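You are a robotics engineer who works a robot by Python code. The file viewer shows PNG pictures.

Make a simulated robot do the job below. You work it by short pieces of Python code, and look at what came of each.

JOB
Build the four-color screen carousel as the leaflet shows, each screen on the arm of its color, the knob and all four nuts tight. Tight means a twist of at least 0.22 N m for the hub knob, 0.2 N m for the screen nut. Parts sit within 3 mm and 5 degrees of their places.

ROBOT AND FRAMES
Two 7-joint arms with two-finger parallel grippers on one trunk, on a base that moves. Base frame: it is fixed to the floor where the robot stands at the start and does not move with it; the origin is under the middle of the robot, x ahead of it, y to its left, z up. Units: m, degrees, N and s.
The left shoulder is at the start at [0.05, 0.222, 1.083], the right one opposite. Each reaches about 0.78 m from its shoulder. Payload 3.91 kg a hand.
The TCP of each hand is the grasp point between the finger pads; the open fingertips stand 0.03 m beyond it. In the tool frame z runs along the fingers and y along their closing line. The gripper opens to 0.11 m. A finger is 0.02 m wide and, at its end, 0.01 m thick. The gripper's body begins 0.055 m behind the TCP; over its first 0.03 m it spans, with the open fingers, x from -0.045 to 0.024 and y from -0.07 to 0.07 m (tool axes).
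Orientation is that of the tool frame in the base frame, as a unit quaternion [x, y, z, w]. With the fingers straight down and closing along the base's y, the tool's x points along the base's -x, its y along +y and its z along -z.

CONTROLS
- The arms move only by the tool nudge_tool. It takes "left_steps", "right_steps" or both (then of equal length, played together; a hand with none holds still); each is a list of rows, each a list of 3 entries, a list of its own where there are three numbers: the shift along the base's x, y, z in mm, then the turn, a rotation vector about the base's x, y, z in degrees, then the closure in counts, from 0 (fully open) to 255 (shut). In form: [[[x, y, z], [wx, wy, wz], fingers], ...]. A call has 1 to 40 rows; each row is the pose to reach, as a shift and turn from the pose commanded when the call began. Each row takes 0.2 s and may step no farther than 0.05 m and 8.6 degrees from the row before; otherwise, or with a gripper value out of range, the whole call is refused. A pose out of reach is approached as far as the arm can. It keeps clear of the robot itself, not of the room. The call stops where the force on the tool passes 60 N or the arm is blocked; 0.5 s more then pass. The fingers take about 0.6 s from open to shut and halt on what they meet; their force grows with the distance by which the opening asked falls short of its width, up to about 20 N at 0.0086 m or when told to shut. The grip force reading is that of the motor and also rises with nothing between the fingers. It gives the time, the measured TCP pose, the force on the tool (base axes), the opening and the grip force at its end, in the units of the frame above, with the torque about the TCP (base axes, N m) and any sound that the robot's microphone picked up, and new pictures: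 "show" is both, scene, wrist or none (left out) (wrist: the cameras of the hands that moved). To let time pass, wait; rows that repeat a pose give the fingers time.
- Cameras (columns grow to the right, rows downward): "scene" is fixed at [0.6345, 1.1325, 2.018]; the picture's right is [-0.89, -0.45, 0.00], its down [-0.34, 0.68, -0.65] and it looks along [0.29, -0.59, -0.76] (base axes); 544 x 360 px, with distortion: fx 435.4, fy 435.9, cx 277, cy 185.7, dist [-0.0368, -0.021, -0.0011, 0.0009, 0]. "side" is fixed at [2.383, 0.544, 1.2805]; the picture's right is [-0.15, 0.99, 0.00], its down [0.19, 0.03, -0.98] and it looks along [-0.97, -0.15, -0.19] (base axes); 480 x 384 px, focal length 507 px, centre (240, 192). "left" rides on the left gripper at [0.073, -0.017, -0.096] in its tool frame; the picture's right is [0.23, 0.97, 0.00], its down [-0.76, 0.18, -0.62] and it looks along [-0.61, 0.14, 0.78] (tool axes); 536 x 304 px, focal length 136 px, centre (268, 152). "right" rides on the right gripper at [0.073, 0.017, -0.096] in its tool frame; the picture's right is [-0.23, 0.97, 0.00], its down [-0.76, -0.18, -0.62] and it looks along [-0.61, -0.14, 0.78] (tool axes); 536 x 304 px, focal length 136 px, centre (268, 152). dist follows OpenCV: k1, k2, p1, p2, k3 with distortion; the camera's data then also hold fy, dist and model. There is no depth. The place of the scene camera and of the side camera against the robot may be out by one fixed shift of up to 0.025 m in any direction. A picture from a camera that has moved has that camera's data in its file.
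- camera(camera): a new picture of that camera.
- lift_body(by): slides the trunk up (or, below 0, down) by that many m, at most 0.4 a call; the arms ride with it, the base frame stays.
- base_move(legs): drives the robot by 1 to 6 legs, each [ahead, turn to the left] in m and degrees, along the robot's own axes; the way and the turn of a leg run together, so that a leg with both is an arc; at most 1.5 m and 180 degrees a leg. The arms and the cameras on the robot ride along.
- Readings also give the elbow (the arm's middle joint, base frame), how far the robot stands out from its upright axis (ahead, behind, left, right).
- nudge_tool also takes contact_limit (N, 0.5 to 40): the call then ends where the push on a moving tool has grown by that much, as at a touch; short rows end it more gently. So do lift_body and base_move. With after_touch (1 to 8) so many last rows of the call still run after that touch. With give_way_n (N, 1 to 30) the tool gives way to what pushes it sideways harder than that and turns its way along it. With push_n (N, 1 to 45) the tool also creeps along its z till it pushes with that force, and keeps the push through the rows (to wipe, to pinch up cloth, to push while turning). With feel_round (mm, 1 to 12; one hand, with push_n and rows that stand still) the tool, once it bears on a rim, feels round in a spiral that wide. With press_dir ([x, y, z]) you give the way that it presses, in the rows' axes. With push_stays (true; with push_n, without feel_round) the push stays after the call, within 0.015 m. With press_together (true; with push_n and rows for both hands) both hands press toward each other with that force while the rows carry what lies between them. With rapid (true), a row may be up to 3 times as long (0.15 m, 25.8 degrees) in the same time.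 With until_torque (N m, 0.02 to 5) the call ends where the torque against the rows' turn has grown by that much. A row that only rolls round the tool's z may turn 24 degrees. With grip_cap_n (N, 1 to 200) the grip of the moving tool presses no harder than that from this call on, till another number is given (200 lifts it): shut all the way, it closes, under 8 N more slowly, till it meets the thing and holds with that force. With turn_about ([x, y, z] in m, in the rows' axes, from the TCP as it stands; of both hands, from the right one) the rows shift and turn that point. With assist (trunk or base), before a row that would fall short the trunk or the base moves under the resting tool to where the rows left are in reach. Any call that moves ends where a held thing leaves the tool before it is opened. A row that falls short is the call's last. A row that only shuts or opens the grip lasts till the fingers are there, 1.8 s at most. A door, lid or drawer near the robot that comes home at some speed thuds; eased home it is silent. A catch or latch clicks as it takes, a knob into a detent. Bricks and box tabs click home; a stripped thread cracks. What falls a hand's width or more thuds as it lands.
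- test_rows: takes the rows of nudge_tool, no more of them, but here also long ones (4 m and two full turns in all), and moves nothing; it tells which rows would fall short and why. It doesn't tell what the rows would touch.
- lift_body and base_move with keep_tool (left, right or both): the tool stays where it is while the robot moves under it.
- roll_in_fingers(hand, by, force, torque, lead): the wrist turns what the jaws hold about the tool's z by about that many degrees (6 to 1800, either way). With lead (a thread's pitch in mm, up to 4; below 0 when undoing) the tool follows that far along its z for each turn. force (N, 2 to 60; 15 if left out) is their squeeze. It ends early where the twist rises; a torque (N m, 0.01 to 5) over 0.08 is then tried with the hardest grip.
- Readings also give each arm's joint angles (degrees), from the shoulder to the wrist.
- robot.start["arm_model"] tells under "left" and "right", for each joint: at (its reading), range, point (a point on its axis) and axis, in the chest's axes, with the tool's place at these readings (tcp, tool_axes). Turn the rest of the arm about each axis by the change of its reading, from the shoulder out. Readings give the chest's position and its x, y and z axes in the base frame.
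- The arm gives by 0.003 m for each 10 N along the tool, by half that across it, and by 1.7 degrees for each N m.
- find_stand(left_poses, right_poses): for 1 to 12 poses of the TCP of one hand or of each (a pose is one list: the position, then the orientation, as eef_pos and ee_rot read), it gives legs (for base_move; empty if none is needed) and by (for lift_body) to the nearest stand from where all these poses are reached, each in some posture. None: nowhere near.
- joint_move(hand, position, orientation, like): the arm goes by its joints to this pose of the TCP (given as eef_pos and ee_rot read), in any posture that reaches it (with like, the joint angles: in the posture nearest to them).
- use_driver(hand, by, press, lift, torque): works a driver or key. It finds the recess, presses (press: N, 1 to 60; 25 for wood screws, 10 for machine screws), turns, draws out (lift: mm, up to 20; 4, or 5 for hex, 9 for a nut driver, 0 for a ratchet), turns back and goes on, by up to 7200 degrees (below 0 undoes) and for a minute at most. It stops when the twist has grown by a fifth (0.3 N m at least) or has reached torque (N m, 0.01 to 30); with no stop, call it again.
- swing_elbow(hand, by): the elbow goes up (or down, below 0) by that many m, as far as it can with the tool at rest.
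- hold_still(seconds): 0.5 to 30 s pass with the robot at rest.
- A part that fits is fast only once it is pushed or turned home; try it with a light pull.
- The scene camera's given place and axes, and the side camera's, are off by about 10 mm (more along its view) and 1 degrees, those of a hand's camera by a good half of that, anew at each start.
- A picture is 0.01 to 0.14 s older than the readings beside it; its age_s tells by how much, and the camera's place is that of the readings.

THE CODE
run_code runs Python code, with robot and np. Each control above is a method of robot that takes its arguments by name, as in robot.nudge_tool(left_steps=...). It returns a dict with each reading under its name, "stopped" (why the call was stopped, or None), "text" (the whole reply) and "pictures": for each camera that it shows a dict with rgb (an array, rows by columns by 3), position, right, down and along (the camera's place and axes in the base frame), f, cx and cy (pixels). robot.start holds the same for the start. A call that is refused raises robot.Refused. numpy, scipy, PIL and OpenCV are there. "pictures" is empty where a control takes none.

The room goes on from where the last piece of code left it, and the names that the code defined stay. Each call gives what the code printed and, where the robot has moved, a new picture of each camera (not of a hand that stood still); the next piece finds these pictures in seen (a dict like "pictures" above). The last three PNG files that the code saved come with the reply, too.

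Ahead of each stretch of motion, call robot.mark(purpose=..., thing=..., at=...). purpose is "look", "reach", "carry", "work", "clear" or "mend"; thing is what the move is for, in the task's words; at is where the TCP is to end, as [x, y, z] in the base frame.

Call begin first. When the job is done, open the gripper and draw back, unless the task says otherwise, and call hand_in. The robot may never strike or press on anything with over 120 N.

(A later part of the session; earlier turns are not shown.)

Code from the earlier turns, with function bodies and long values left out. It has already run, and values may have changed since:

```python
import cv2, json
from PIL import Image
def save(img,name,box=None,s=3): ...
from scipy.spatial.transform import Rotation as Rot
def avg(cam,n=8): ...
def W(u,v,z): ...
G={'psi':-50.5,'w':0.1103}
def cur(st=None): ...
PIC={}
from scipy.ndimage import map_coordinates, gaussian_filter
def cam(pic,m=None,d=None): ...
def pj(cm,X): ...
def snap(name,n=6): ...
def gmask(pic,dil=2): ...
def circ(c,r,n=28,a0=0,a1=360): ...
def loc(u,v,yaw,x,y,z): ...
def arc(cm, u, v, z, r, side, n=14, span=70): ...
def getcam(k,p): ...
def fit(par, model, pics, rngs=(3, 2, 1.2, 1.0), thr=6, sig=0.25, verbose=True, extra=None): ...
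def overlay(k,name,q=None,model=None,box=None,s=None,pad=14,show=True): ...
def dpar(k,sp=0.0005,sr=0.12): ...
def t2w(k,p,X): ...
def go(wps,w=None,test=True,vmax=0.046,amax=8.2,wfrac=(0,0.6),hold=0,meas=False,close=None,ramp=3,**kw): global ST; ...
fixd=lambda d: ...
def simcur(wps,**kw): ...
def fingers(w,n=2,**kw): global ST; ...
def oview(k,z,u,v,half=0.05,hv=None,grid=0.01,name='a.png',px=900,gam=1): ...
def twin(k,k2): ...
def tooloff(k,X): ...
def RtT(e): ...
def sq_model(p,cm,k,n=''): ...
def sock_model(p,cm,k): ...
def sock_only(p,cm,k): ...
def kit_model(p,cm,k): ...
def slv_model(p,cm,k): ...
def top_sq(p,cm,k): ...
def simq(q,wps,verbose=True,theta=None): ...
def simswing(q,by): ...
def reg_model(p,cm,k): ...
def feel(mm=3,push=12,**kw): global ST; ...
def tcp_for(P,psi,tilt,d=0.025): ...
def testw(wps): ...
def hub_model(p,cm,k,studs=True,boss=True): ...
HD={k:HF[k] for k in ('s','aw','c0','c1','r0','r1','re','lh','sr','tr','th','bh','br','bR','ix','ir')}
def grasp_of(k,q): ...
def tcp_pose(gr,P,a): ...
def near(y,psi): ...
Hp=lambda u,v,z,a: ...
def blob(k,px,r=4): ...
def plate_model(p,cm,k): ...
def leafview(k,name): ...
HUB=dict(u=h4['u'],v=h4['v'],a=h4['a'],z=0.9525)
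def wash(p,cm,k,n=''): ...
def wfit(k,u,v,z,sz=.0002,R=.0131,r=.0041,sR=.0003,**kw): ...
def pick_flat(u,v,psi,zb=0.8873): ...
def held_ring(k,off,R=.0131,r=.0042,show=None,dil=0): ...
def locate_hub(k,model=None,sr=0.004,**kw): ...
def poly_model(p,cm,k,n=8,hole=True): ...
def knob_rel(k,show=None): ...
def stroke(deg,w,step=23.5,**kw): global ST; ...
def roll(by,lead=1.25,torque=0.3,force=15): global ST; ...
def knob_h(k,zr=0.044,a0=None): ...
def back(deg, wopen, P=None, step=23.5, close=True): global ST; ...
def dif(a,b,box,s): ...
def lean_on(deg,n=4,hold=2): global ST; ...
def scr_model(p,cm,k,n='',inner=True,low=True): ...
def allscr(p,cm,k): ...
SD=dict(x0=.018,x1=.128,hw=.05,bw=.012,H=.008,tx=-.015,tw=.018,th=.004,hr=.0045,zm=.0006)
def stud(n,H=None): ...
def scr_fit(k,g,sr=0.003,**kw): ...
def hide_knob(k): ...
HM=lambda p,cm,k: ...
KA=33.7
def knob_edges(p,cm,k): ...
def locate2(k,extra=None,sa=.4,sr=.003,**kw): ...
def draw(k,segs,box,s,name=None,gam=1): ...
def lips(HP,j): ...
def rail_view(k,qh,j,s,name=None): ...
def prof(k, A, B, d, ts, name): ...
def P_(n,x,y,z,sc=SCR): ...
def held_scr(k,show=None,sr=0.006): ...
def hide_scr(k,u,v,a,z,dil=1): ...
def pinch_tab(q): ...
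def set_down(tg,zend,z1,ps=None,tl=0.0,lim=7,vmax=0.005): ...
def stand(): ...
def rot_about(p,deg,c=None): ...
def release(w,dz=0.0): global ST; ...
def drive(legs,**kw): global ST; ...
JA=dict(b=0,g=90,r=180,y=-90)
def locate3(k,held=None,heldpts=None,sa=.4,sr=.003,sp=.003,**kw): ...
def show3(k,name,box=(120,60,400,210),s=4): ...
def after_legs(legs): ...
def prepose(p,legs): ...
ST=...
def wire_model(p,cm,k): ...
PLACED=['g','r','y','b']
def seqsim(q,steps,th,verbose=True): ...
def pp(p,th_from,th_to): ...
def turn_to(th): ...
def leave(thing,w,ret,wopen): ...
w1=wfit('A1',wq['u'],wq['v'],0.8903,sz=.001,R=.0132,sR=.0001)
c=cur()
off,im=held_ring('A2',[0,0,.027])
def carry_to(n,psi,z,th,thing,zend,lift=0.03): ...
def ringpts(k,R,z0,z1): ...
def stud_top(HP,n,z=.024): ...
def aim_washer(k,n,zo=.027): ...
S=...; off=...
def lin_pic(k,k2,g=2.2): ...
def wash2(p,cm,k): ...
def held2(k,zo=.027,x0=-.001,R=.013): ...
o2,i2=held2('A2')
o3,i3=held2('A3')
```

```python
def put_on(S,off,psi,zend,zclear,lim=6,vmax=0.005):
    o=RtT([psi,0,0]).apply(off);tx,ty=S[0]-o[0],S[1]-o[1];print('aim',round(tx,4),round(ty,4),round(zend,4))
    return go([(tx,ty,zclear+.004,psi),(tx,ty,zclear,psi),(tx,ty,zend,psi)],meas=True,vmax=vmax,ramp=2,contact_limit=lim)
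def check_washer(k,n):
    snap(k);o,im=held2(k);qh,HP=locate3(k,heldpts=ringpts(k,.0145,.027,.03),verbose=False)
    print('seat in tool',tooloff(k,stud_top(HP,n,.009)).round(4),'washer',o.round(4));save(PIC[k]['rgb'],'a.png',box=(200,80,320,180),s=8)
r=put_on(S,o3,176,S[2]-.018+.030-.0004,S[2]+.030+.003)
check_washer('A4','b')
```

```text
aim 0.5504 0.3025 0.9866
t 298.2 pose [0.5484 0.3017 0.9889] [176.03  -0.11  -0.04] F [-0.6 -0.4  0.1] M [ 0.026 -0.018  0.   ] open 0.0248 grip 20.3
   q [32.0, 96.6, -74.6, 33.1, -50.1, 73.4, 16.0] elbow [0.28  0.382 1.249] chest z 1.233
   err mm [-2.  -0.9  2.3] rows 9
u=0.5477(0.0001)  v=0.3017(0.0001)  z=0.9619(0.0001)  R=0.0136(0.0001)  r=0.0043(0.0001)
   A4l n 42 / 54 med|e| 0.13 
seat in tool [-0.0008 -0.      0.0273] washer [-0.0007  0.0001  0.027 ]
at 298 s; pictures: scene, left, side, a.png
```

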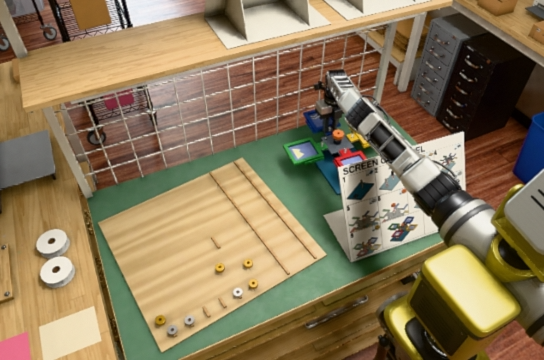

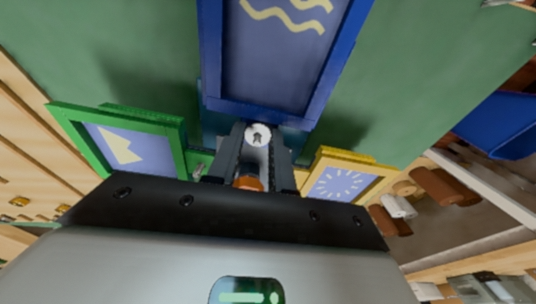

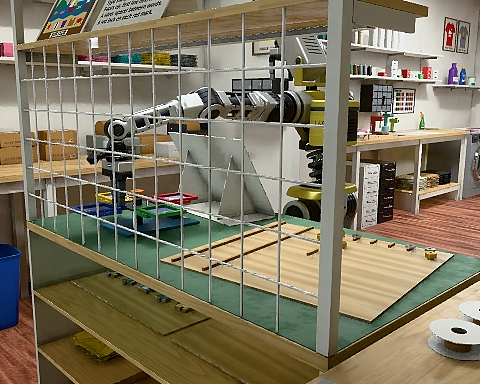

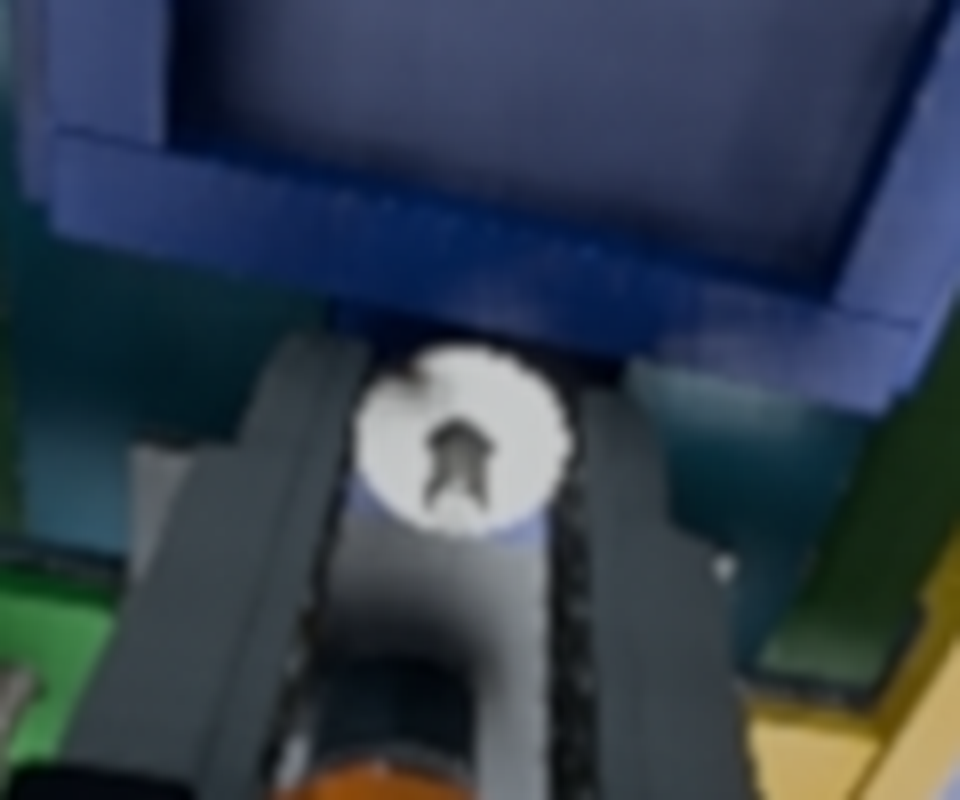

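```python
def fetch(thing,u,v,z,psi,th,zgrip,w=None):
    robot.mark(purpose='reach',thing=thing,at=list(W(u,v,zgrip)))
    turn_to(th)
    if ST['stopped']: return None
    c=cur();e=np.array([u,v,z,psi]);mid=c[:4]+(e-c[:4])*np.array([.65,.65,.4,.65]);wp=[tuple(mid),tuple(e)];simcur(wp)
    return go(wp,w=w)
def free_fit(k,u,v,z,R=.0131,sz=.0012):
    lin_pic(k,k+'l');PIC[k+'l']['mask']=gmask(PIC[k],1)
    w=fit(dict(u=(u,.004),v=(v,.004),z=(z,sz),R=(R,.0002),r=(.0042,.0003)),wash2,[k+'l'],rngs=(4,3,2,1.5,1.2,1),thr=4);print('   in tool',tooloff(k,[w['u'],w['v'],w['z']]).round(4));return w
r=leave('washer',0.034,(0.535,0.31,1.04,170),0.042)
r=fetch('washer',0.125,0.840,0.942,187,-36,0.922)
snap('C0');wq=free_fit('C0',0.125,0.840,0.8962,sz=.0005);overlay('C0l','a.png',pad=35)
```

```text
t 298.9 pose [0.5487 0.3011 0.9888] [176.03  -0.     0.  ] F [-0.6 -1.1 -0.5] M [0.03 0.01 0.02] open 0.036 grip 4.8
   q [32.0, 96.6, -74.8, 33.3, -49.9, 73.2, 16.0] elbow [0.28  0.382 1.249] chest z 1.233
   > left_mean force: [-0.17, -0.13, 0.42]
t 300.1 pose [0.5342 0.3097 1.0394] [170.11  -0.21  -0.09] F [ 0.1 -0.2 -0.2] M [-0.016 -0.012  0.   ] open 0.0415 grip 0.0
   q [32.9, 107.4, -73.2, 46.3, -51.4, 74.2, 14.8] elbow [0.27  0.415 1.295] chest z 1.233
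   err mm [-0.8 -0.3 -0.6] rows 3
t 303.0 pose [0.3152 0.9675 1.039 ] [222.66  -0.23  -0.1 ] F [ 0.8 -0.8 -0.1] M [-0.002 -0.014 -0.02 ] open 0.0415 grip 0.1
   q [32.9, 107.4, -73.4, 46.5, -51.3, 74.1, 14.8] elbow [0.072 0.82  1.295] chest z 1.233
   stand (array([-0.2375,  0.4155]), -35.900000000000006)
(0.192, 0.885, 1.0, 199.48, 0.0) [ 39. 131. -91.  99. -56.  48.   9.] err 0.000 0.0 elbow [-0.023  0.827  1.374] clear 0.315
(0.125, 0.84, 0.942, 187.0, 0.0) [  37.  132. -103.  115.  -68.   30.    8.] err 0.000 0.0 elbow [-0.025  0.825  1.378] clear 0.315
t 304.9 pose [0.127  0.84   0.9408] [187.12   0.09  -0.33] F [-0.  -0.1 -0.4] M [-0.016 -0.012  0.   ] open 0.0415 grip 0.0
   q [36.8, 132.1, -102.3, 114.9, -68.2, 29.9, 9.0] elbow [-0.024  0.823  1.38 ] chest z 1.2315
   err mm [ 2.  -0.  -1.2] rows 8
u=0.1288(0.0003)  v=0.8402(0.0001)  z=0.8961(0.0005)  R=0.0129(0.0001)  r=0.0044(0.0001)
   C0l n 48 / 54 med|e| 0.10 
   in tool [0.0019 0.0003 0.0447]
at 305 s; pictures: scene, right, left, side, a.png
```

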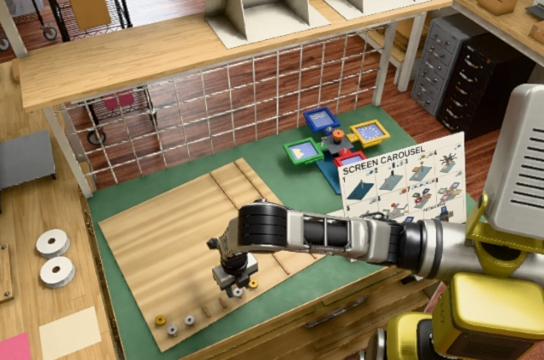

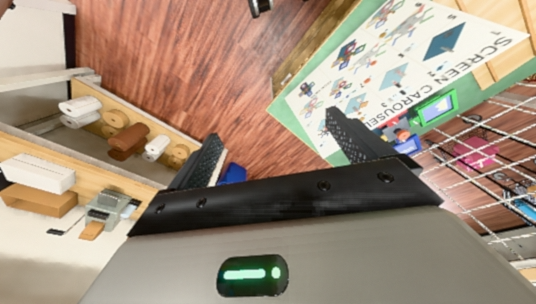

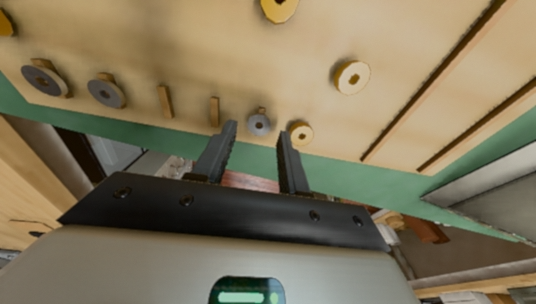

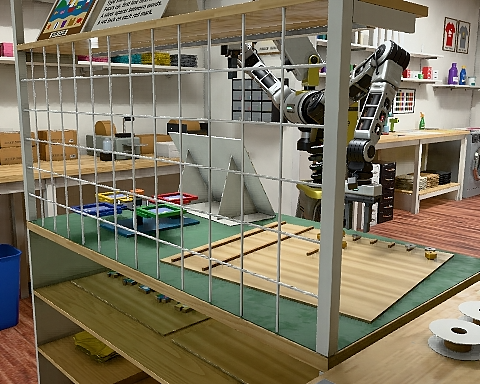

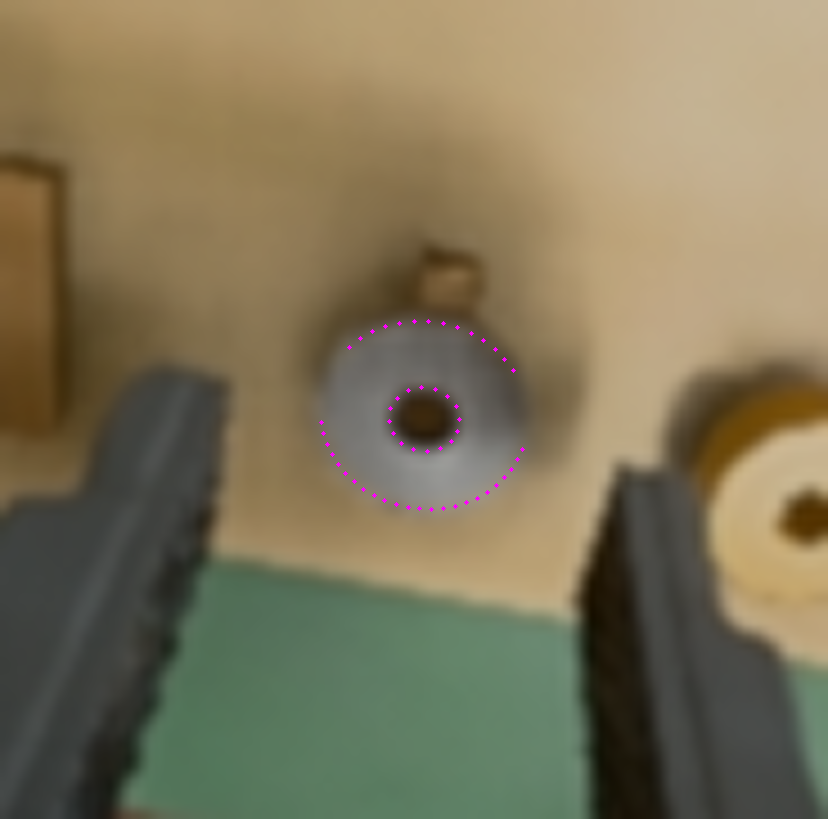

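```python
a=oview('A0',0.901,0.2236,0.857,0.022,grid=0,name=None,px=440);b=oview('A1',0.901,0.2236,0.857,0.022,grid=0,name=None,px=440);c_=oview('C0',0.901,0.2017,0.777,0.022,grid=0,name=None,px=440)
Image.fromarray(np.hstack([a,b,c_])).save('a.png')
vis={'A0':['w3','w4','n2','n3','n4'],'A1':['w3','n2','n3'],'C0':['w2','w3','w4','n3'],'k1':['w3','w4','n2'],'k0':['w3','w4','n1','n2','n3'],'t0':['w3','n2','n3','n4'],'s0':['w4','n1','n2','n3'],'k3':['n2','n3','w2'],'Y0':['n4']}
init=dict(w2=(.1288,.8402,.8961),w3=(.104,.990,.896),w4=(.100,1.039,.896),n1=(.143,1.057,.901),n2=(.2236,.857,.901),n3=(.2017,.777,.901),n4=(.135,.791,.901))
for k in vis: twin(k,'M'+k)
def parts_model(p,cm,k):
    E=[]
    for n in vis[k[1:]]:
        u,v,z=p[n+'u'],p[n+'v'],p[n+'z']
        if n[0]=='w': E+=[arc(cm,u,v,z,p['wR'],1,16,80),circ((u,v,z),p['wr'],10)]
        else: E+=[arc(cm,u,v,z,p['nR'],1,16,80),circ((u,v,z),p['nr'],10)]
    return E
par=dict(wR=(.013,.0001),wr=(.0043,.0003),nR=(.0135,.0005),nr=(.004,.0003))
for n,(u,v,z) in init.items(): par.update({n+'u':(u,.003),n+'v':(v,.003),n+'z':(z,.003)})
for k in vis: par.update(dpar('M'+k,.0006,.15))
qm=fit(par,parts_model,['M'+k for k in vis],rngs=(4,3,2,1.5,1.2,1),thr=5)
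overlay('MA0','b.png');overlay('MC0','c.png')
```

```text
wR=0.0129(0.0000)  wr=0.0038(0.0000)  nR=0.0132(0.0000)  nr=0.0036(0.0000)  w2u=0.1267(0.0004)  w2v=0.8392(0.0003)  w2z=0.8951(0.0006)  w3u=0.1081(0.0004)  w3v=0.9886(0.0003)  w3z=0.8992(0.0004)  w4u=0.1014(0.0004)  w4v=1.0382(0.0003)  w4z=0.8991(0.0004)  n1u=0.1414(0.0004)  n1v=1.0596(0.0004)  n1z=0.9016(0.0005)  n2u=0.2242(0.0002)  n2v=0.8579(0.0003)  n2z=0.9037(0.0004)  n3u=0.2017(0.0003)  n3v=0.7778(0.0005)  n3z=0.9033(0.0005)  n4u=0.1343(0.0004)  n4v=0.7903(0.0004)  n4z=0.9020(0.0004)
   MA0 n 112 / 130 med|e| 0.19 [np.float64(0.24), np.float64(-0.15), np.float64(-0.62), np.float64(0.06), np.float64(-0.05), np.float64(0.13)]
   MA1 n 67 / 78 med|e| 0.16 [np.float64(-0.82), np.float64(0.19), np.float64(-1.23), np.float64(-0.0), np.float64(0.01), np.float64(0.03)]
   MC0 n 98 / 104 med|e| 0.17 [np.float64(-0.81), np.float64(-0.71), np.float64(1.21), np.float64(-0.07), np.float64(-0.07), np.float64(0.14)]
   Mk1 n 75 / 78 med|e| 0.11 [np.float64(0.2), np.float64(-0.04), np.float64(1.1), np.float64(-0.29), np.float64(-0.1), np.float64(-0.1)]
   Mk0 n 125 / 130 med|e| 0.17 [np.float64(0.33), np.float64(0.45), np.float64(0.08), np.float64(-0.22), np.float64(-0.03), np.float64(0.04)]
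   Mt0 n 101 / 104 med|e| 0.13 [np.float64(0.02), np.float64(-0.54), np.float64(-1.25), np.float64(0.25), np.float64(-0.13), np.float64(0.0)]
   Ms0 n 86 / 104 med|e| 0.13 [np.float64(0.32), np.float64(-0.25), np.float64(-0.39), np.float64(0.13), np.float64(-0.02), np.float64(-0.17)]
   Mk3 n 62 / 78 med|e| 0.13 [np.float64(0.26), np.float64(0.53), np.float64(-0.15), np.float64(0.06), np.float64(0.15), np.float64(0.13)]
   MY0 n 26 / 26 med|e| 0.12 [np.float64(0.18), np.float64(0.51), np.float64(0.78), np.float64(0.1), np.float64(0.03), np.float64(-0.04)]
at 305 s; pictures: a.png, b.png, c.png
```

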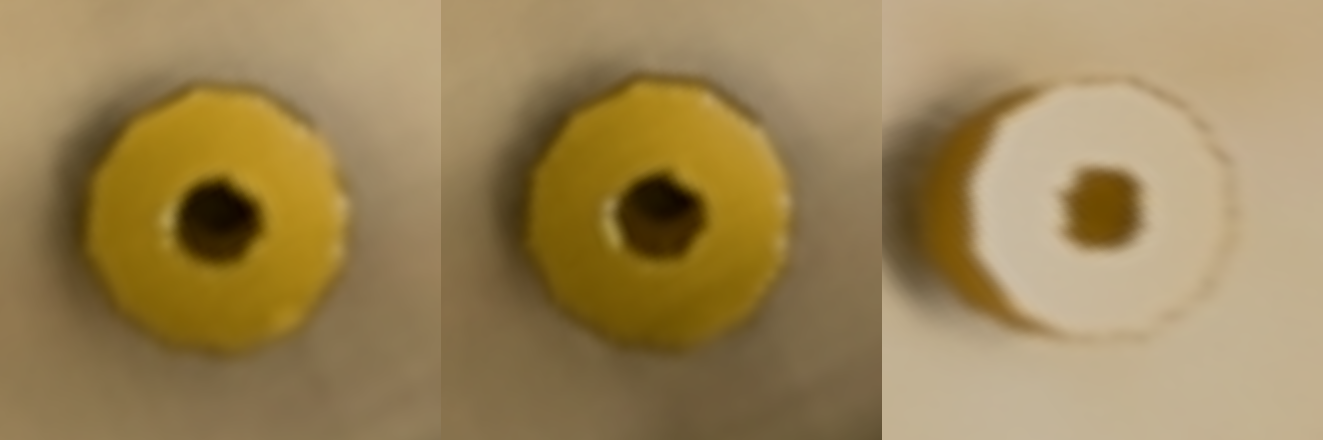

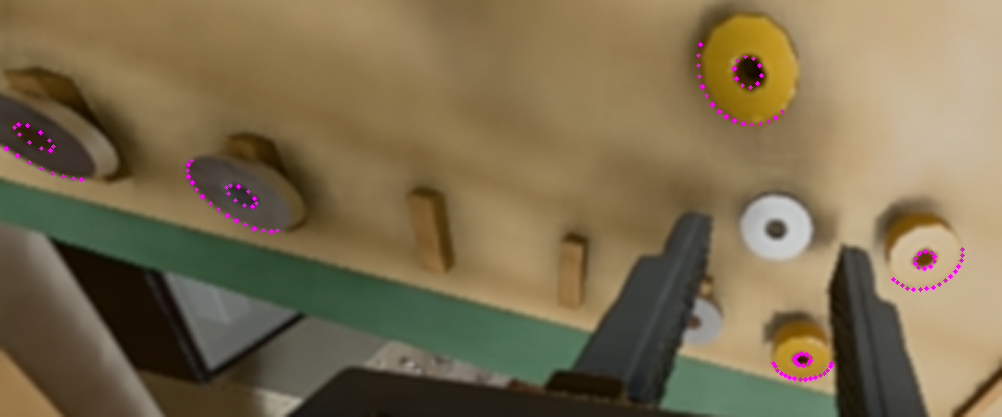

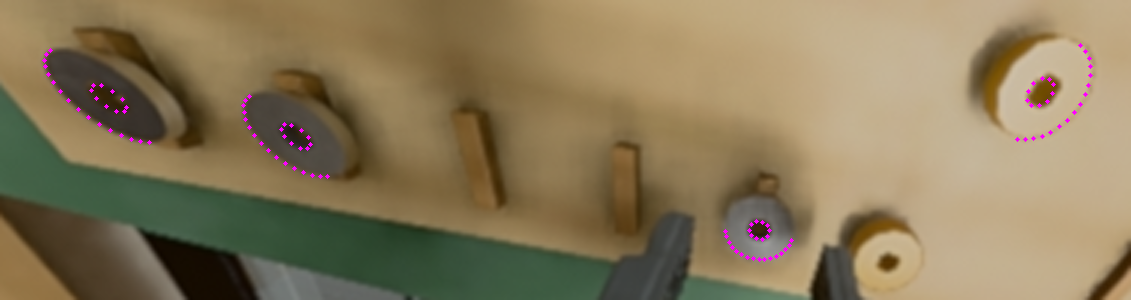

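```python
X=np.array([[.128,.840,.898]]);ims=[]
for k in ['t0','t1','s0','s1','w0','w1','h0','h1','b0','b1','g0','g1','k0','k1','k2','k3','G0','G2','R0','Y0','Y1','B0','A0','A1','A2','C0']:
    cm=cam(PIC[k]);x,y=pj(cm,X)[0]
    if ((X-cm[0])@cm[1])[0,2]>0 and 5<x<530 and 5<y<300 and not gmask(PIC[k],0)[int(y),int(x)]:
        im=oview(k,.898,.128,.840,.025,grid=0,name=None,px=260)[:260,:260].copy();cv2.circle(im,(130,130),68,(255,0,255),1);cv2.putText(im,k+' %.2f %.2f'%tuple((X[0,:2]-cm[0][:2])/(cm[0][2]-.898)),(3,15),0,.5,(255,255,255),1);ims.append(im)
while len(ims)%5: ims.append(ims[0]*0)
Image.fromarray(np.vstack([np.hstack(ims[i:i+5]) for i in range(0,len(ims),5)])).save('a.png')
```

```text
at 305 s; pictures: a.png
```

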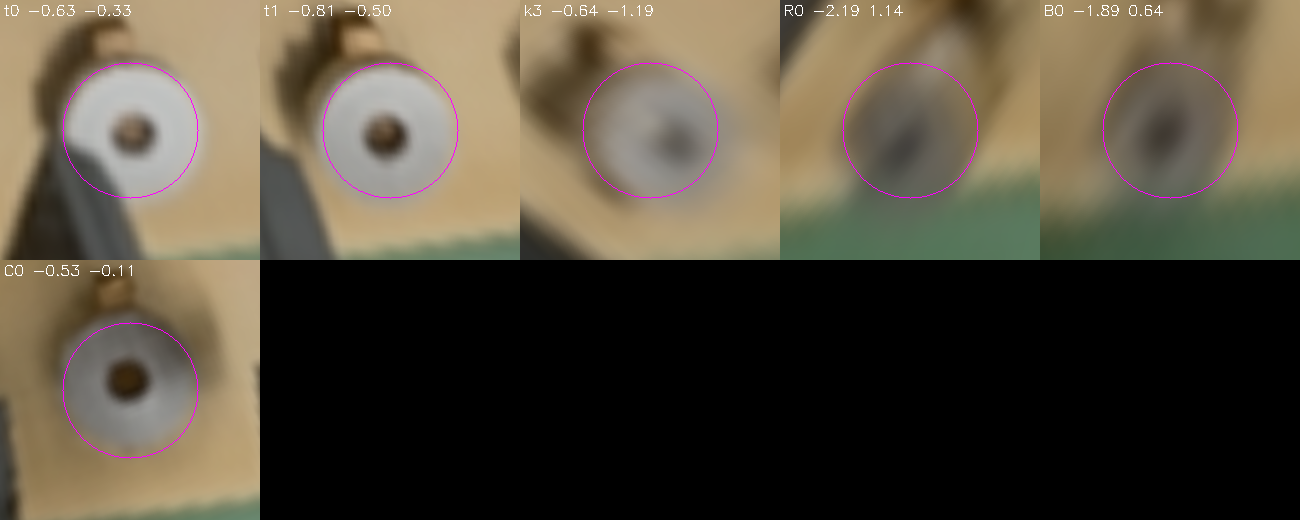

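```python
wq=free_fit('C0',0.130,0.8405,0.8985,sz=.0001)
r=go([(wq['u'],wq['v'],0.933,187),(wq['u'],wq['v'],0.9243,187)],vmax=0.008,meas=True,ramp=2.5,w=0.036,wfrac=(0,.5))
snap('C1');w1=free_fit('C1',wq['u'],wq['v'],0.8985,sz=.0001);overlay('C1l','a.png',pad=30)
sd=avg('side',8);save(sd['rgb'],'b.png',box=(325,205,385,260),s=14)
```

```text
u=0.1300(0.0001)  v=0.8405(0.0001)  z=0.8985(0.0001)  R=0.0127(0.0001)  r=0.0043(0.0001)
   C0l n 48 / 54 med|e| 0.09 
   in tool [0.0031 0.0001 0.0423]
t 306.1 pose [0.1279 0.8399 0.9254] [187.23  -0.01   0.47] F [-0.3 -0.2  0.1] M [ 0.02 -0.01  0.05] open 0.0358 grip 0.1
   q [37.7, 129.1, -104.4, 112.8, -67.9, 28.0, 8.6] elbow [-0.014  0.826  1.365] chest z 1.2315
   err mm [-2.1 -0.5  1.1] rows 4
u=0.1282(0.0001)  v=0.8397(0.0001)  z=0.8985(0.0001)  R=0.0130(0.0001)  r=0.0044(0.0001)
   C1l n 51 / 54 med|e| 0.08 
   in tool [0.0002 0.     0.0269]
at 306 s; pictures: scene, left, side, a.png, b.png
```

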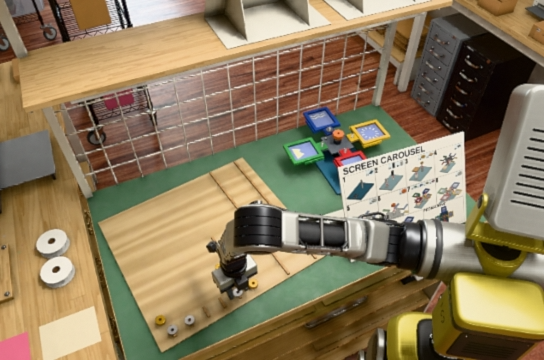

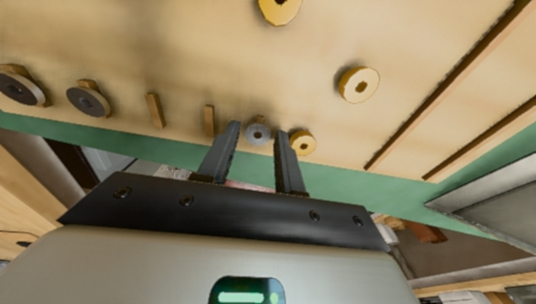

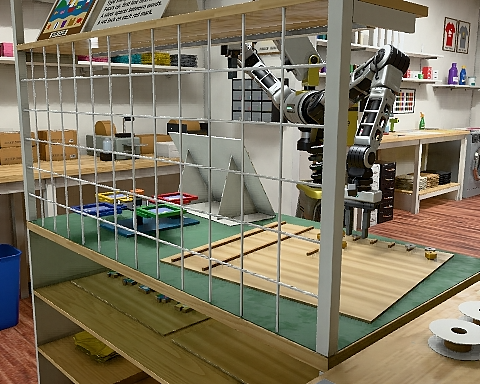

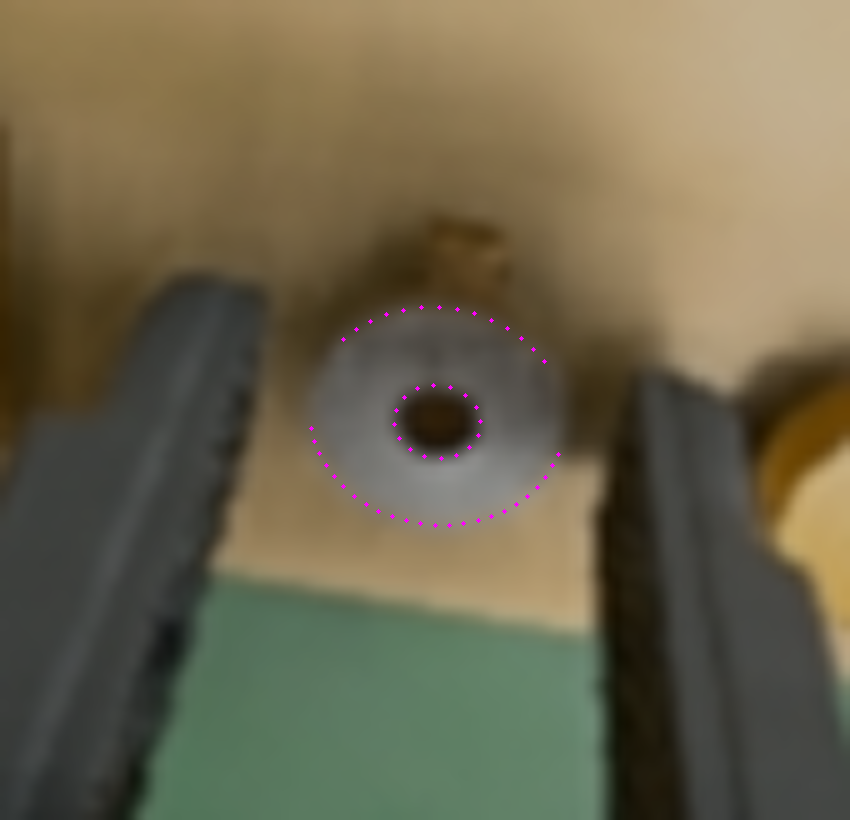

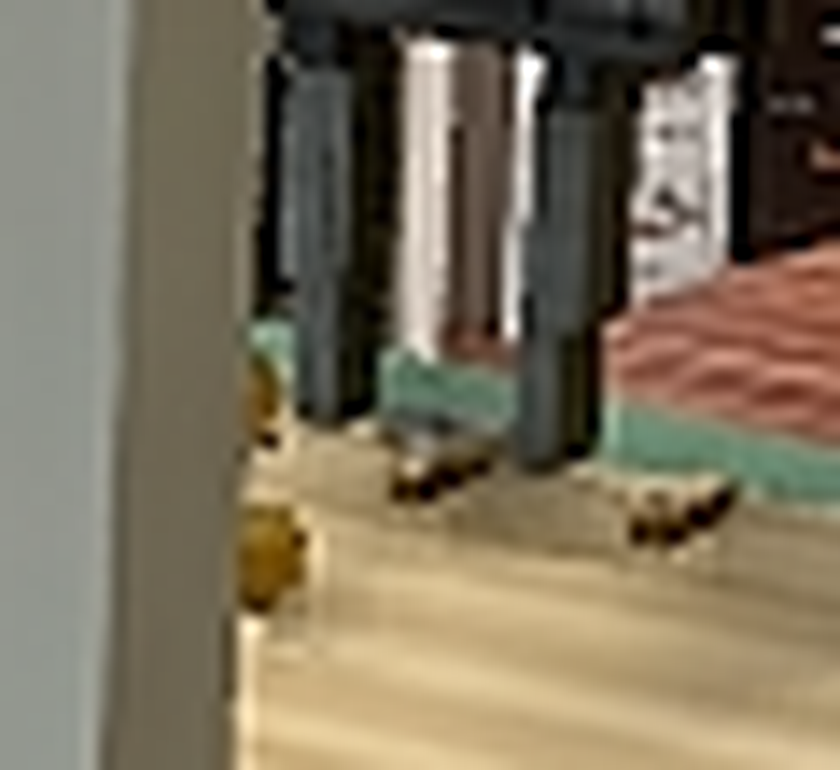

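```python
def aim_washer(k,n,zo=.027):
    snap(k);off,im=held2(k,zo,x0=0);qh,HP=locate3(k,heldpts=ringpts(k,.0145,zo,zo+.003),sp=.005,rngs=(5,4,3,2,1.2,1),verbose=False);show3(k,'a.png',box=(110,20,400,210));Image.fromarray(im).save('b.png')
    S=stud_top(HP,n);print('hub',np.round([qh['u'],qh['v'],qh['z'],qh['a'],qh['rx'],qh['ry']],4),'held',off.round(4),'stud in tool',tooloff(k,S).round(4));return off,S,qh,HP
fingers(0.0);G['cmd']=cur()
snap('C2');o2,_=held2('C2',x0=0);print(o2)
if 0.023<ST['left_opening']<0.027:
    if carry_to('y',86,1.04,-89,'washer',0.989):
        off,S,qh,HP=aim_washer('C3','y')
```

```text
t 306.7 pose [0.1281 0.8392 0.9254] [187.12  -0.01   0.47] F [-0.3  0.5 -0.3] M [-0.006  0.008  0.   ] open 0.0248 grip 19.6
   q [37.6, 129.2, -104.3, 112.9, -67.9, 28.1, 8.5] elbow [-0.016  0.83   1.364] chest z 1.2315
   > left_mean force: [0.3, 0.09, 0.36]
u=0.1288(0.0001)  v=0.8392(0.0001)  z=0.8984(0.0001)  R=0.0130(0.0001)  r=0.0045(0.0001)
   C2l n 45 / 54 med|e| 0.07 
[ 0.0006 -0.0002  0.027 ]
(0.484, 0.246, 1.04, 86.0, 0.0) [ 42. 109. -69.  64. -65.  75. -51.] err 0.000 0.0 elbow [0.268 0.426 1.297] clear 0.141
(0.484, 0.246, 0.989, 86.0, 0.0) [ 42. 106. -76.  63. -63.  68. -52.] err 0.000 0.0 elbow [0.273 0.415 1.281] clear 0.128
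t 309.0 pose [0.3318 0.8931 1.041 ] [138.95  -0.02  -0.16] F [-0.9  0.3 -0.5] M [0.018 0.026 0.01 ] open 0.0248 grip 20.3
   q [41.0, 109.9, -68.7, 64.9, -64.8, 73.9, -50.6] elbow [0.058 0.828 1.302] chest z 1.2328
   err mm [0.3 2.1 1. ] rows 9
t 312.0 pose [0.4815 0.2334 1.041 ] [84.78 -0.09 -0.21] F [-0.2 -0.6  0.4] M [-0.014  0.002  0.01 ] open 0.0248 grip 19.8
   q [41.0, 110.0, -68.7, 65.1, -64.7, 73.8, -50.5] elbow [0.266 0.416 1.305] chest z 1.2328
   stand (array([-0.2411,  0.4166]), -89.9)
u=0.4817(0.0001)  v=0.2329(0.0001)  z=1.0140(0.0001)  R=0.0132(0.0001)  r=0.0043(0.0001)
   C3l n 48 / 54 med|e| 0.15 
hub [ 0.4896  0.3054  0.9527 -3.9408  0.004   0.0012] held [ 0.0005 -0.0002  0.027 ] stud in tool [-0.0124 -0.0027  0.0646]
at 312 s; pictures: scene, right, left, side, a.png, b.png
```

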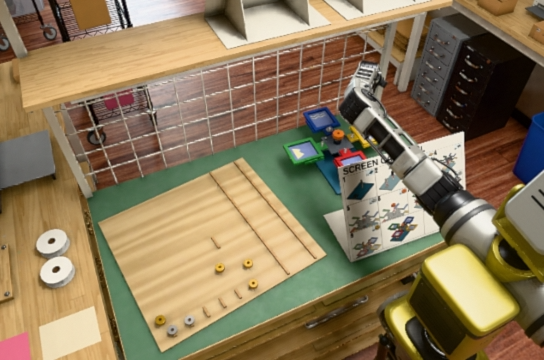

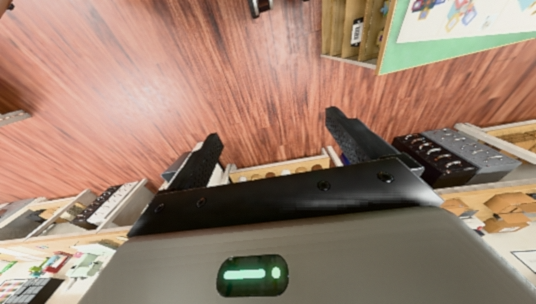

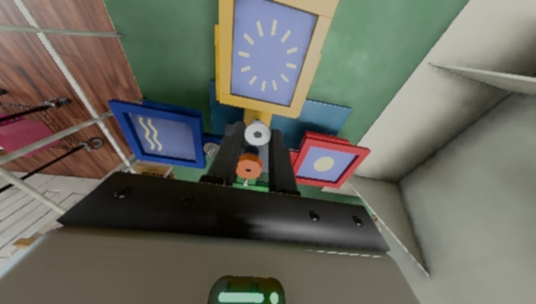

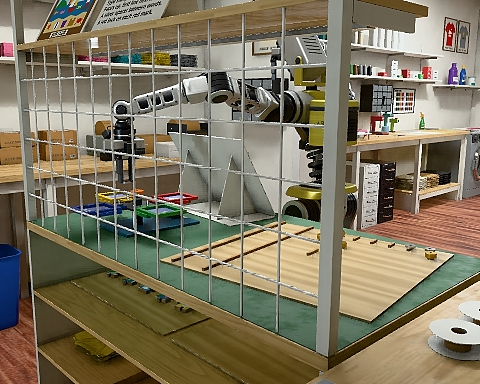

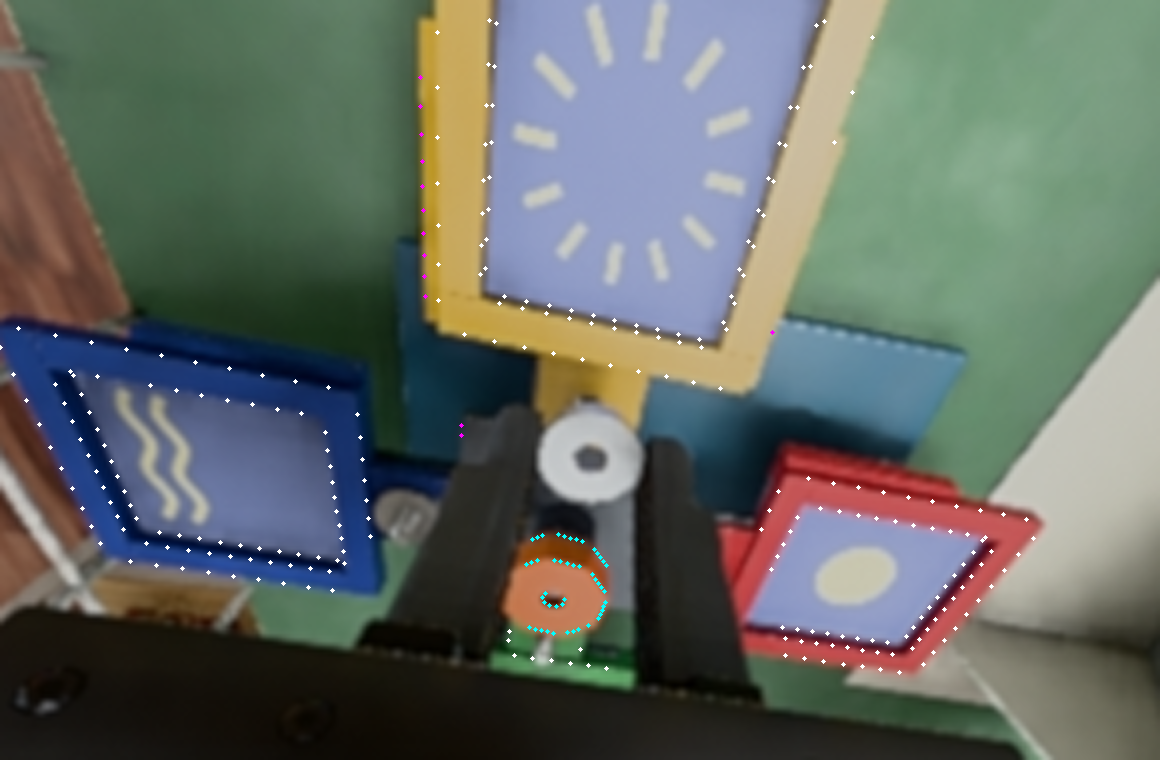

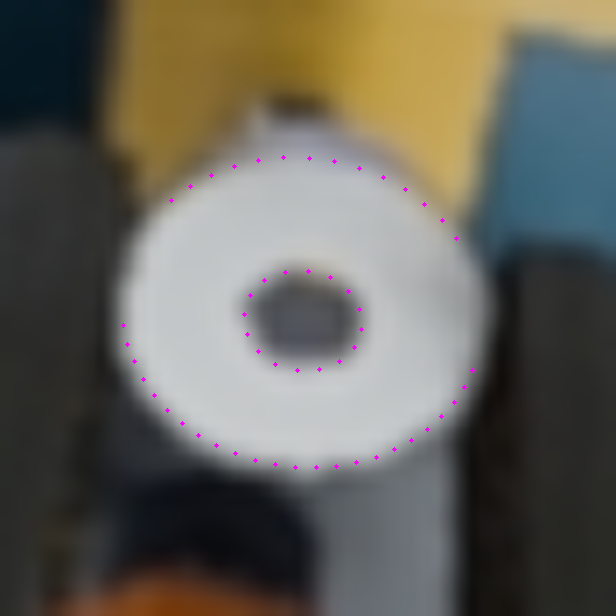

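```python
r=put_on(S,off,86,S[2]-.018+.030-.0004,S[2]+.030+.005)
check_washer('C4','y')
```

```text
aim 0.4854 0.2459 0.988
t 314.9 pose [0.4841 0.2455 0.9897] [85.91 -0.14 -0.31] F [ 0.9 -0.5  6. ] M [-0.03  0.04 -0.02] open 0.0248 grip 20.4
   q [41.6, 107.2, -78.3, 63.5, -60.5, 65.8, -52.7] elbow [0.273 0.408 1.291] chest z 1.233
   err mm [-1.3 -0.4  1.7] rows 13
u=0.4844(0.0001)  v=0.2450(0.0001)  z=0.9627(0.0001)  R=0.0132(0.0001)  r=0.0045(0.0001)
   C4l n 43 / 54 med|e| 0.10 
seat in tool [ 0.0003 -0.0003  0.0293] washer [ 0.0004 -0.0002  0.027 ]
at 315 s; pictures: scene, left, side, a.png
```

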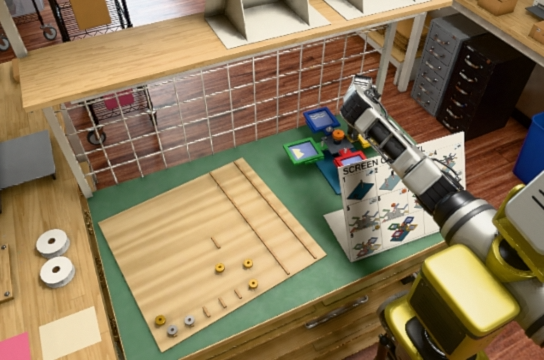

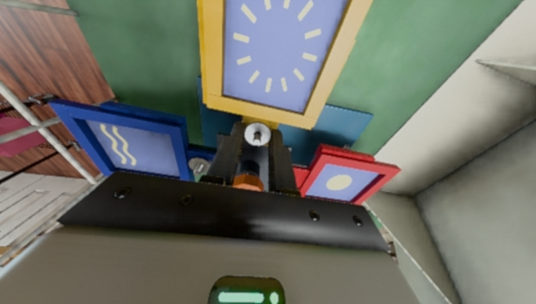

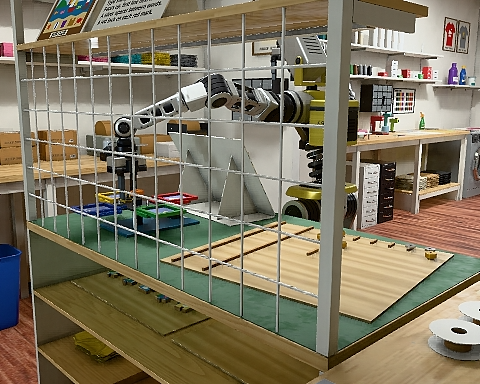

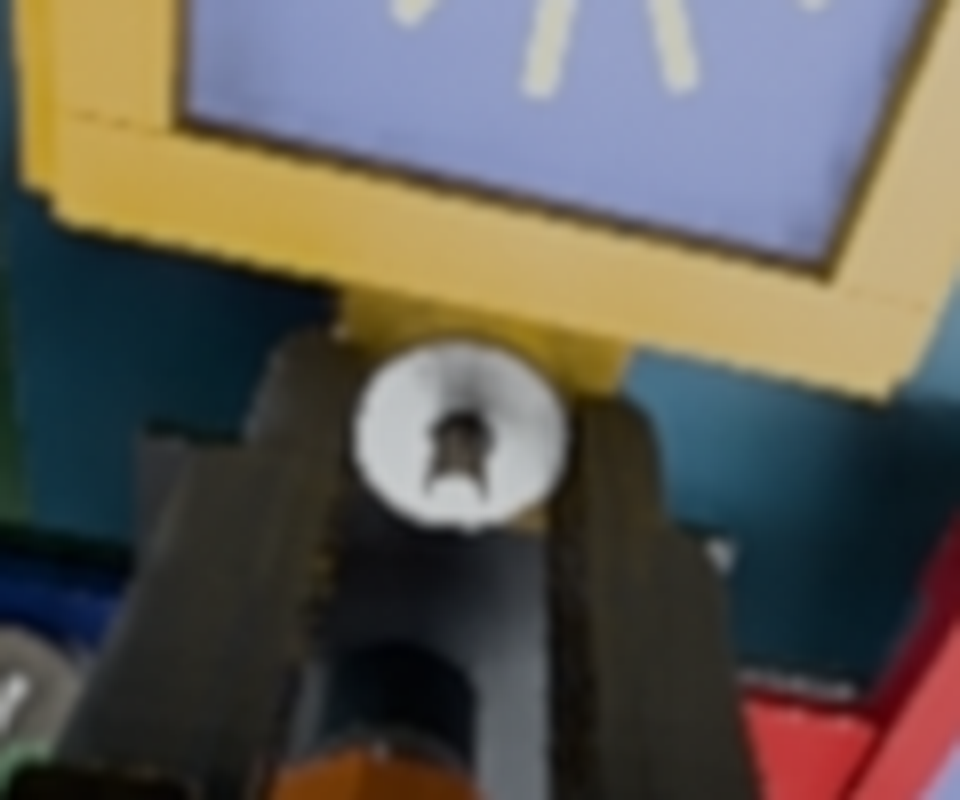

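```python
r=leave('washer',0.034,(0.487,0.262,1.042,95),0.042)
snap('C5');qh,HP=locate3('C5',verbose=False);save(PIC['C5']['rgb'],'a.png',box=(190,70,330,190),s=7)
def seat_check(k,n,HP,zg=.009,R=.013):
    lin_pic(k,k+'l');PIC[k+'l']['mask']=gmask(PIC[k],1)
    def m(p,cm,kk):
        c=stud_top(HP,n,p['h']);return [arc(cm,c[0]+p['du'],c[1]+p['dv'],c[2],R,-1,20,75),arc(cm,c[0]+p['du'],c[1]+p['dv'],c[2],R,1,20,75)]
    return fit(dict(h=(zg,.003),du=(0,.0002),dv=(0,.0002)),m,[k+'l'],rngs=(2.5,2,1.5,1),thr=4)
seat_check('C5','y',HP);overlay('C5l','b.png',pad=20)
```

```text
t 315.9 pose [0.4849 0.2463 0.9908] [85.91  0.01 -0.26] F [-0.8 -0.3  0.2] M [-0.01  0.03 -0.01] open 0.0338 grip 0.0
   q [41.5, 107.1, -78.1, 63.3, -60.7, 66.0, -52.7] elbow [0.272 0.409 1.287] chest z 1.2328
   > left_mean force: [-0.21, -0.12, -0.34]
t 317.1 pose [0.4863 0.2612 1.0393] [95.3 -0.   0. ] F [-0.1 -0.6 -0.8] M [-0.022 -0.004 -0.01 ] open 0.042 grip 0.0
   q [40.3, 112.7, -73.3, 64.9, -60.1, 71.5, -44.7] elbow [0.264 0.426 1.31 ] chest z 1.2328
   err mm [-0.7 -0.8 -2.7] rows 4
h=0.0111(0.0005)  du=-0.0001(0.0001)  dv=-0.0000(0.0002)
   C5l n 40 / 40 med|e| 0.07
at 317 s; pictures: scene, left, side, a.png, b.png
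```

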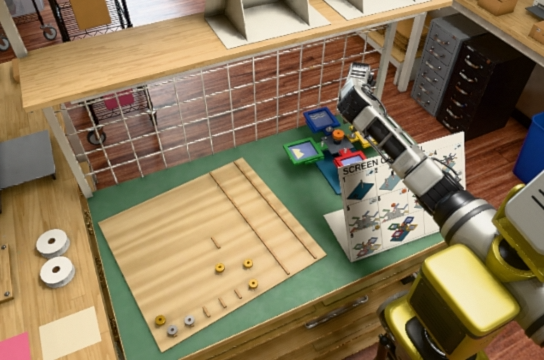

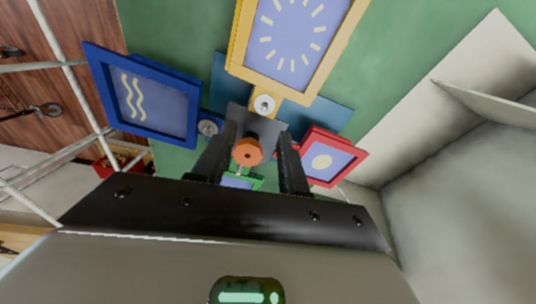

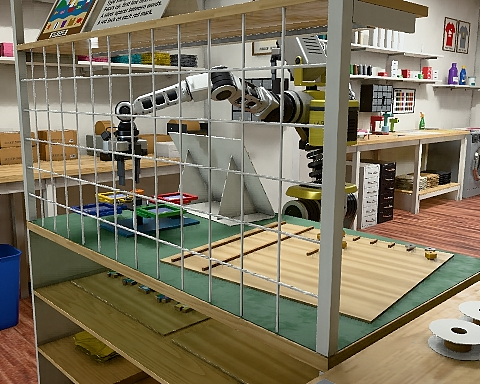

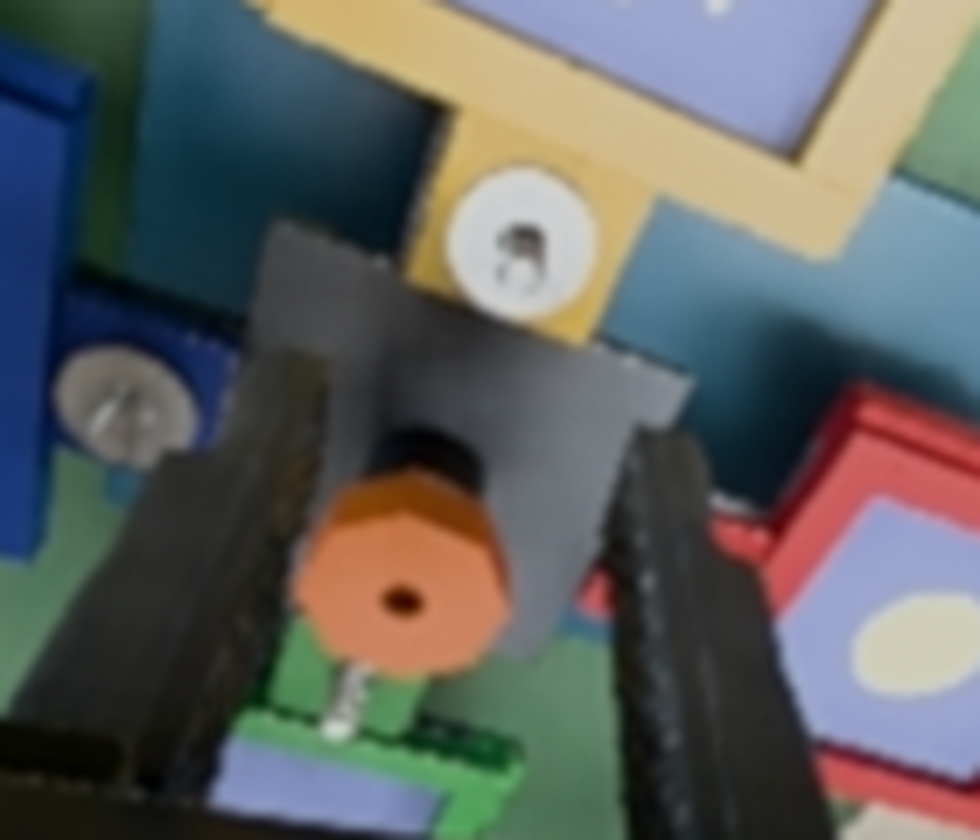

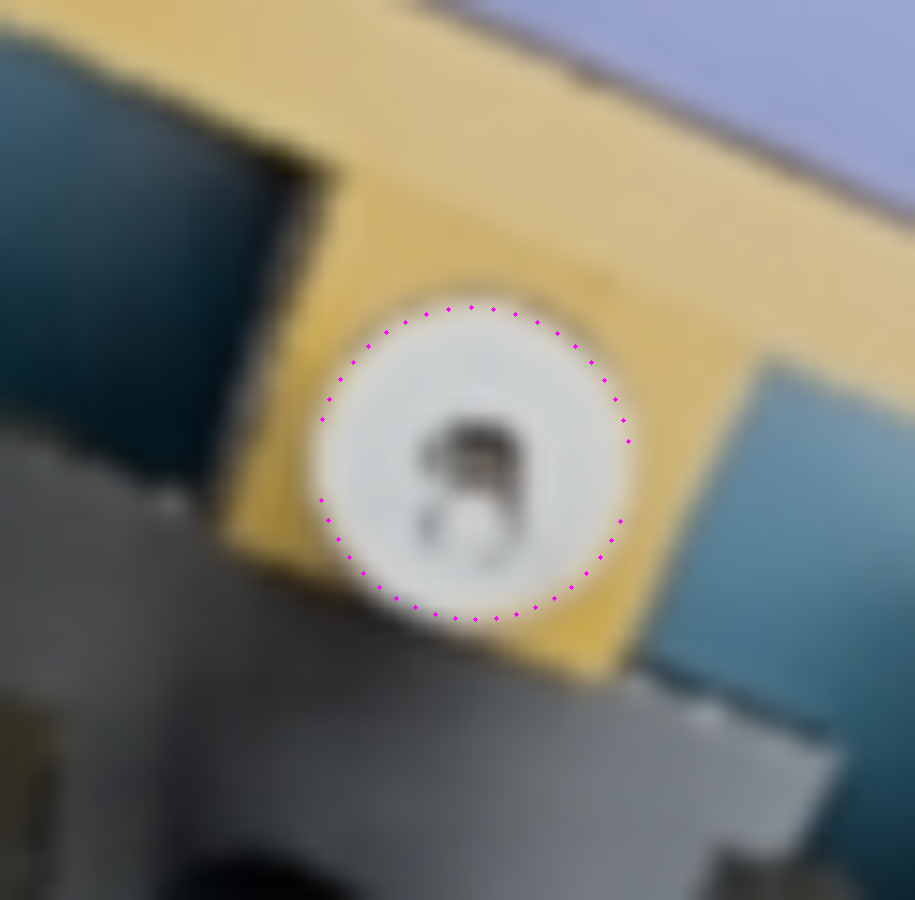

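```python
def audit(pics,washers={},nuts={},verbose=True):
    names=[]
    for k in pics:
        for suf in('s','k',''):
            if k+suf not in PIC: print('missing',k+suf)
        PIC[k+'x']={a:b for a,b in PIC[k+'s'].items()};names.append(k)
    def m(p,cm,kk):
        k=kk[:-1] if kk[-1] in 'xkz' and kk[:-1] in pics else kk
        if kk==k: return hub_model(p,cm,kk,boss=False)
        if kk[-1]=='k': return knob_edges(p,cm,kk)
        E=[]
        if kk[-1]=='x':
            for n in PLACED:
                A_=p['a']+JA[n];c=loc(p['u'],p['v'],A_,.06+p[n+'dx'],p[n+'dy'],p['z']+p[n+'dz']);rv=loc(0,0,A_,p[n+'roll'],p[n+'pitch'],0)
                E+=scr_model({**SD,n+'u':c[0],n+'v':c[1],n+'z':c[2],n+'a':A_+p[n+'da'],n+'rx':np.radians(rv[0]),n+'ry':np.radians(rv[1])},cm,kk,n,low=False)[:-1]
        else:
            for n in washers.get(k,''):
                c=loc(p['u'],p['v'],p['a']+JA[n],.06,0,p['z']+p[n+'wh']);E+=[arc(cm,*c,.0131,1,16,80),arc(cm,*c,.0131,-1,10,45)]
        return E
    global getcam
    old=getcam
    def gc(kk,p):
        k=kk[:-1] if kk[:-1] in pics else kk
        return cam(PIC[k],None,np.array([p[k+'d%d'%i] for i in range(6)]))
    getcam=gc
    par=dict(u=(HUB['u'],.002),v=(HUB['v'],.002),a=(HUB['a'],.4),z=(HUB['z'],.002),rx=(0,0),ry=(0,0),ka=(KA,0),**fixd(HD))
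    for n in PLACED: par.update({n+'dx':(0,.0004),n+'dy':(0,.0004),n+'dz':(0,.002),n+'da':(0,.5),n+'roll':(0,1.5),n+'pitch':(0,1.5)})
    for n in set(''.join(washers.values())): par[n+'wh']=(.009,.003)
    for k in pics: par.update(dpar(k,.0007,.2))
    for k in washers: lin_pic(k,k+'z');PIC[k+'z']['mask']=gmask(PIC[k],1)
    try: q=fit(par,m,[k+s for k in pics for s in('','k','x')]+[k+'z' for k in washers],rngs=(2.5,1.8,1.2,1),thr=5,verbose=False)
    finally: getcam=old
    print('hub',np.round([q['u'],q['v'],q['z'],q['a']],4))
    for n in PLACED: print(n,'dx,dy,dz mm',np.round([q[n+x]*1000 for x in('dx','dy','dz')],1),'yaw,roll,pitch',np.round([q[n+x] for x in('da','roll','pitch')],2),'washer top mm',round(q[n+'wh']*1000,1) if n+'wh' in q else '')
    return q
_=locate3('B5',verbose=False)
qa=audit(['B5','A3','C3','C4','C5'],washers={'C5':'yb','C3':'b'})
```

```text
hub [ 0.4892  0.3053  0.9522 -3.9034]
g dx,dy,dz mm [ 0.2  0.2 -0.8] yaw,roll,pitch [ 0.07 -0.21  0.12] washer top mm 
r dx,dy,dz mm [-0.3  0.2 -1.7] yaw,roll,pitch [-0.05 -0.09 -0.4 ] washer top mm 
y dx,dy,dz mm [-0.2 -0.8 -0.4] yaw,roll,pitch [-0.03  0.09 -0.1 ] washer top mm 10.8
b dx,dy,dz mm [-1.  -0.2 -0.5] yaw,roll,pitch [-0.21 -0.2  -0.18] washer top mm 11.8
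at 317 s; pictures: none, as the robot has not moved
```

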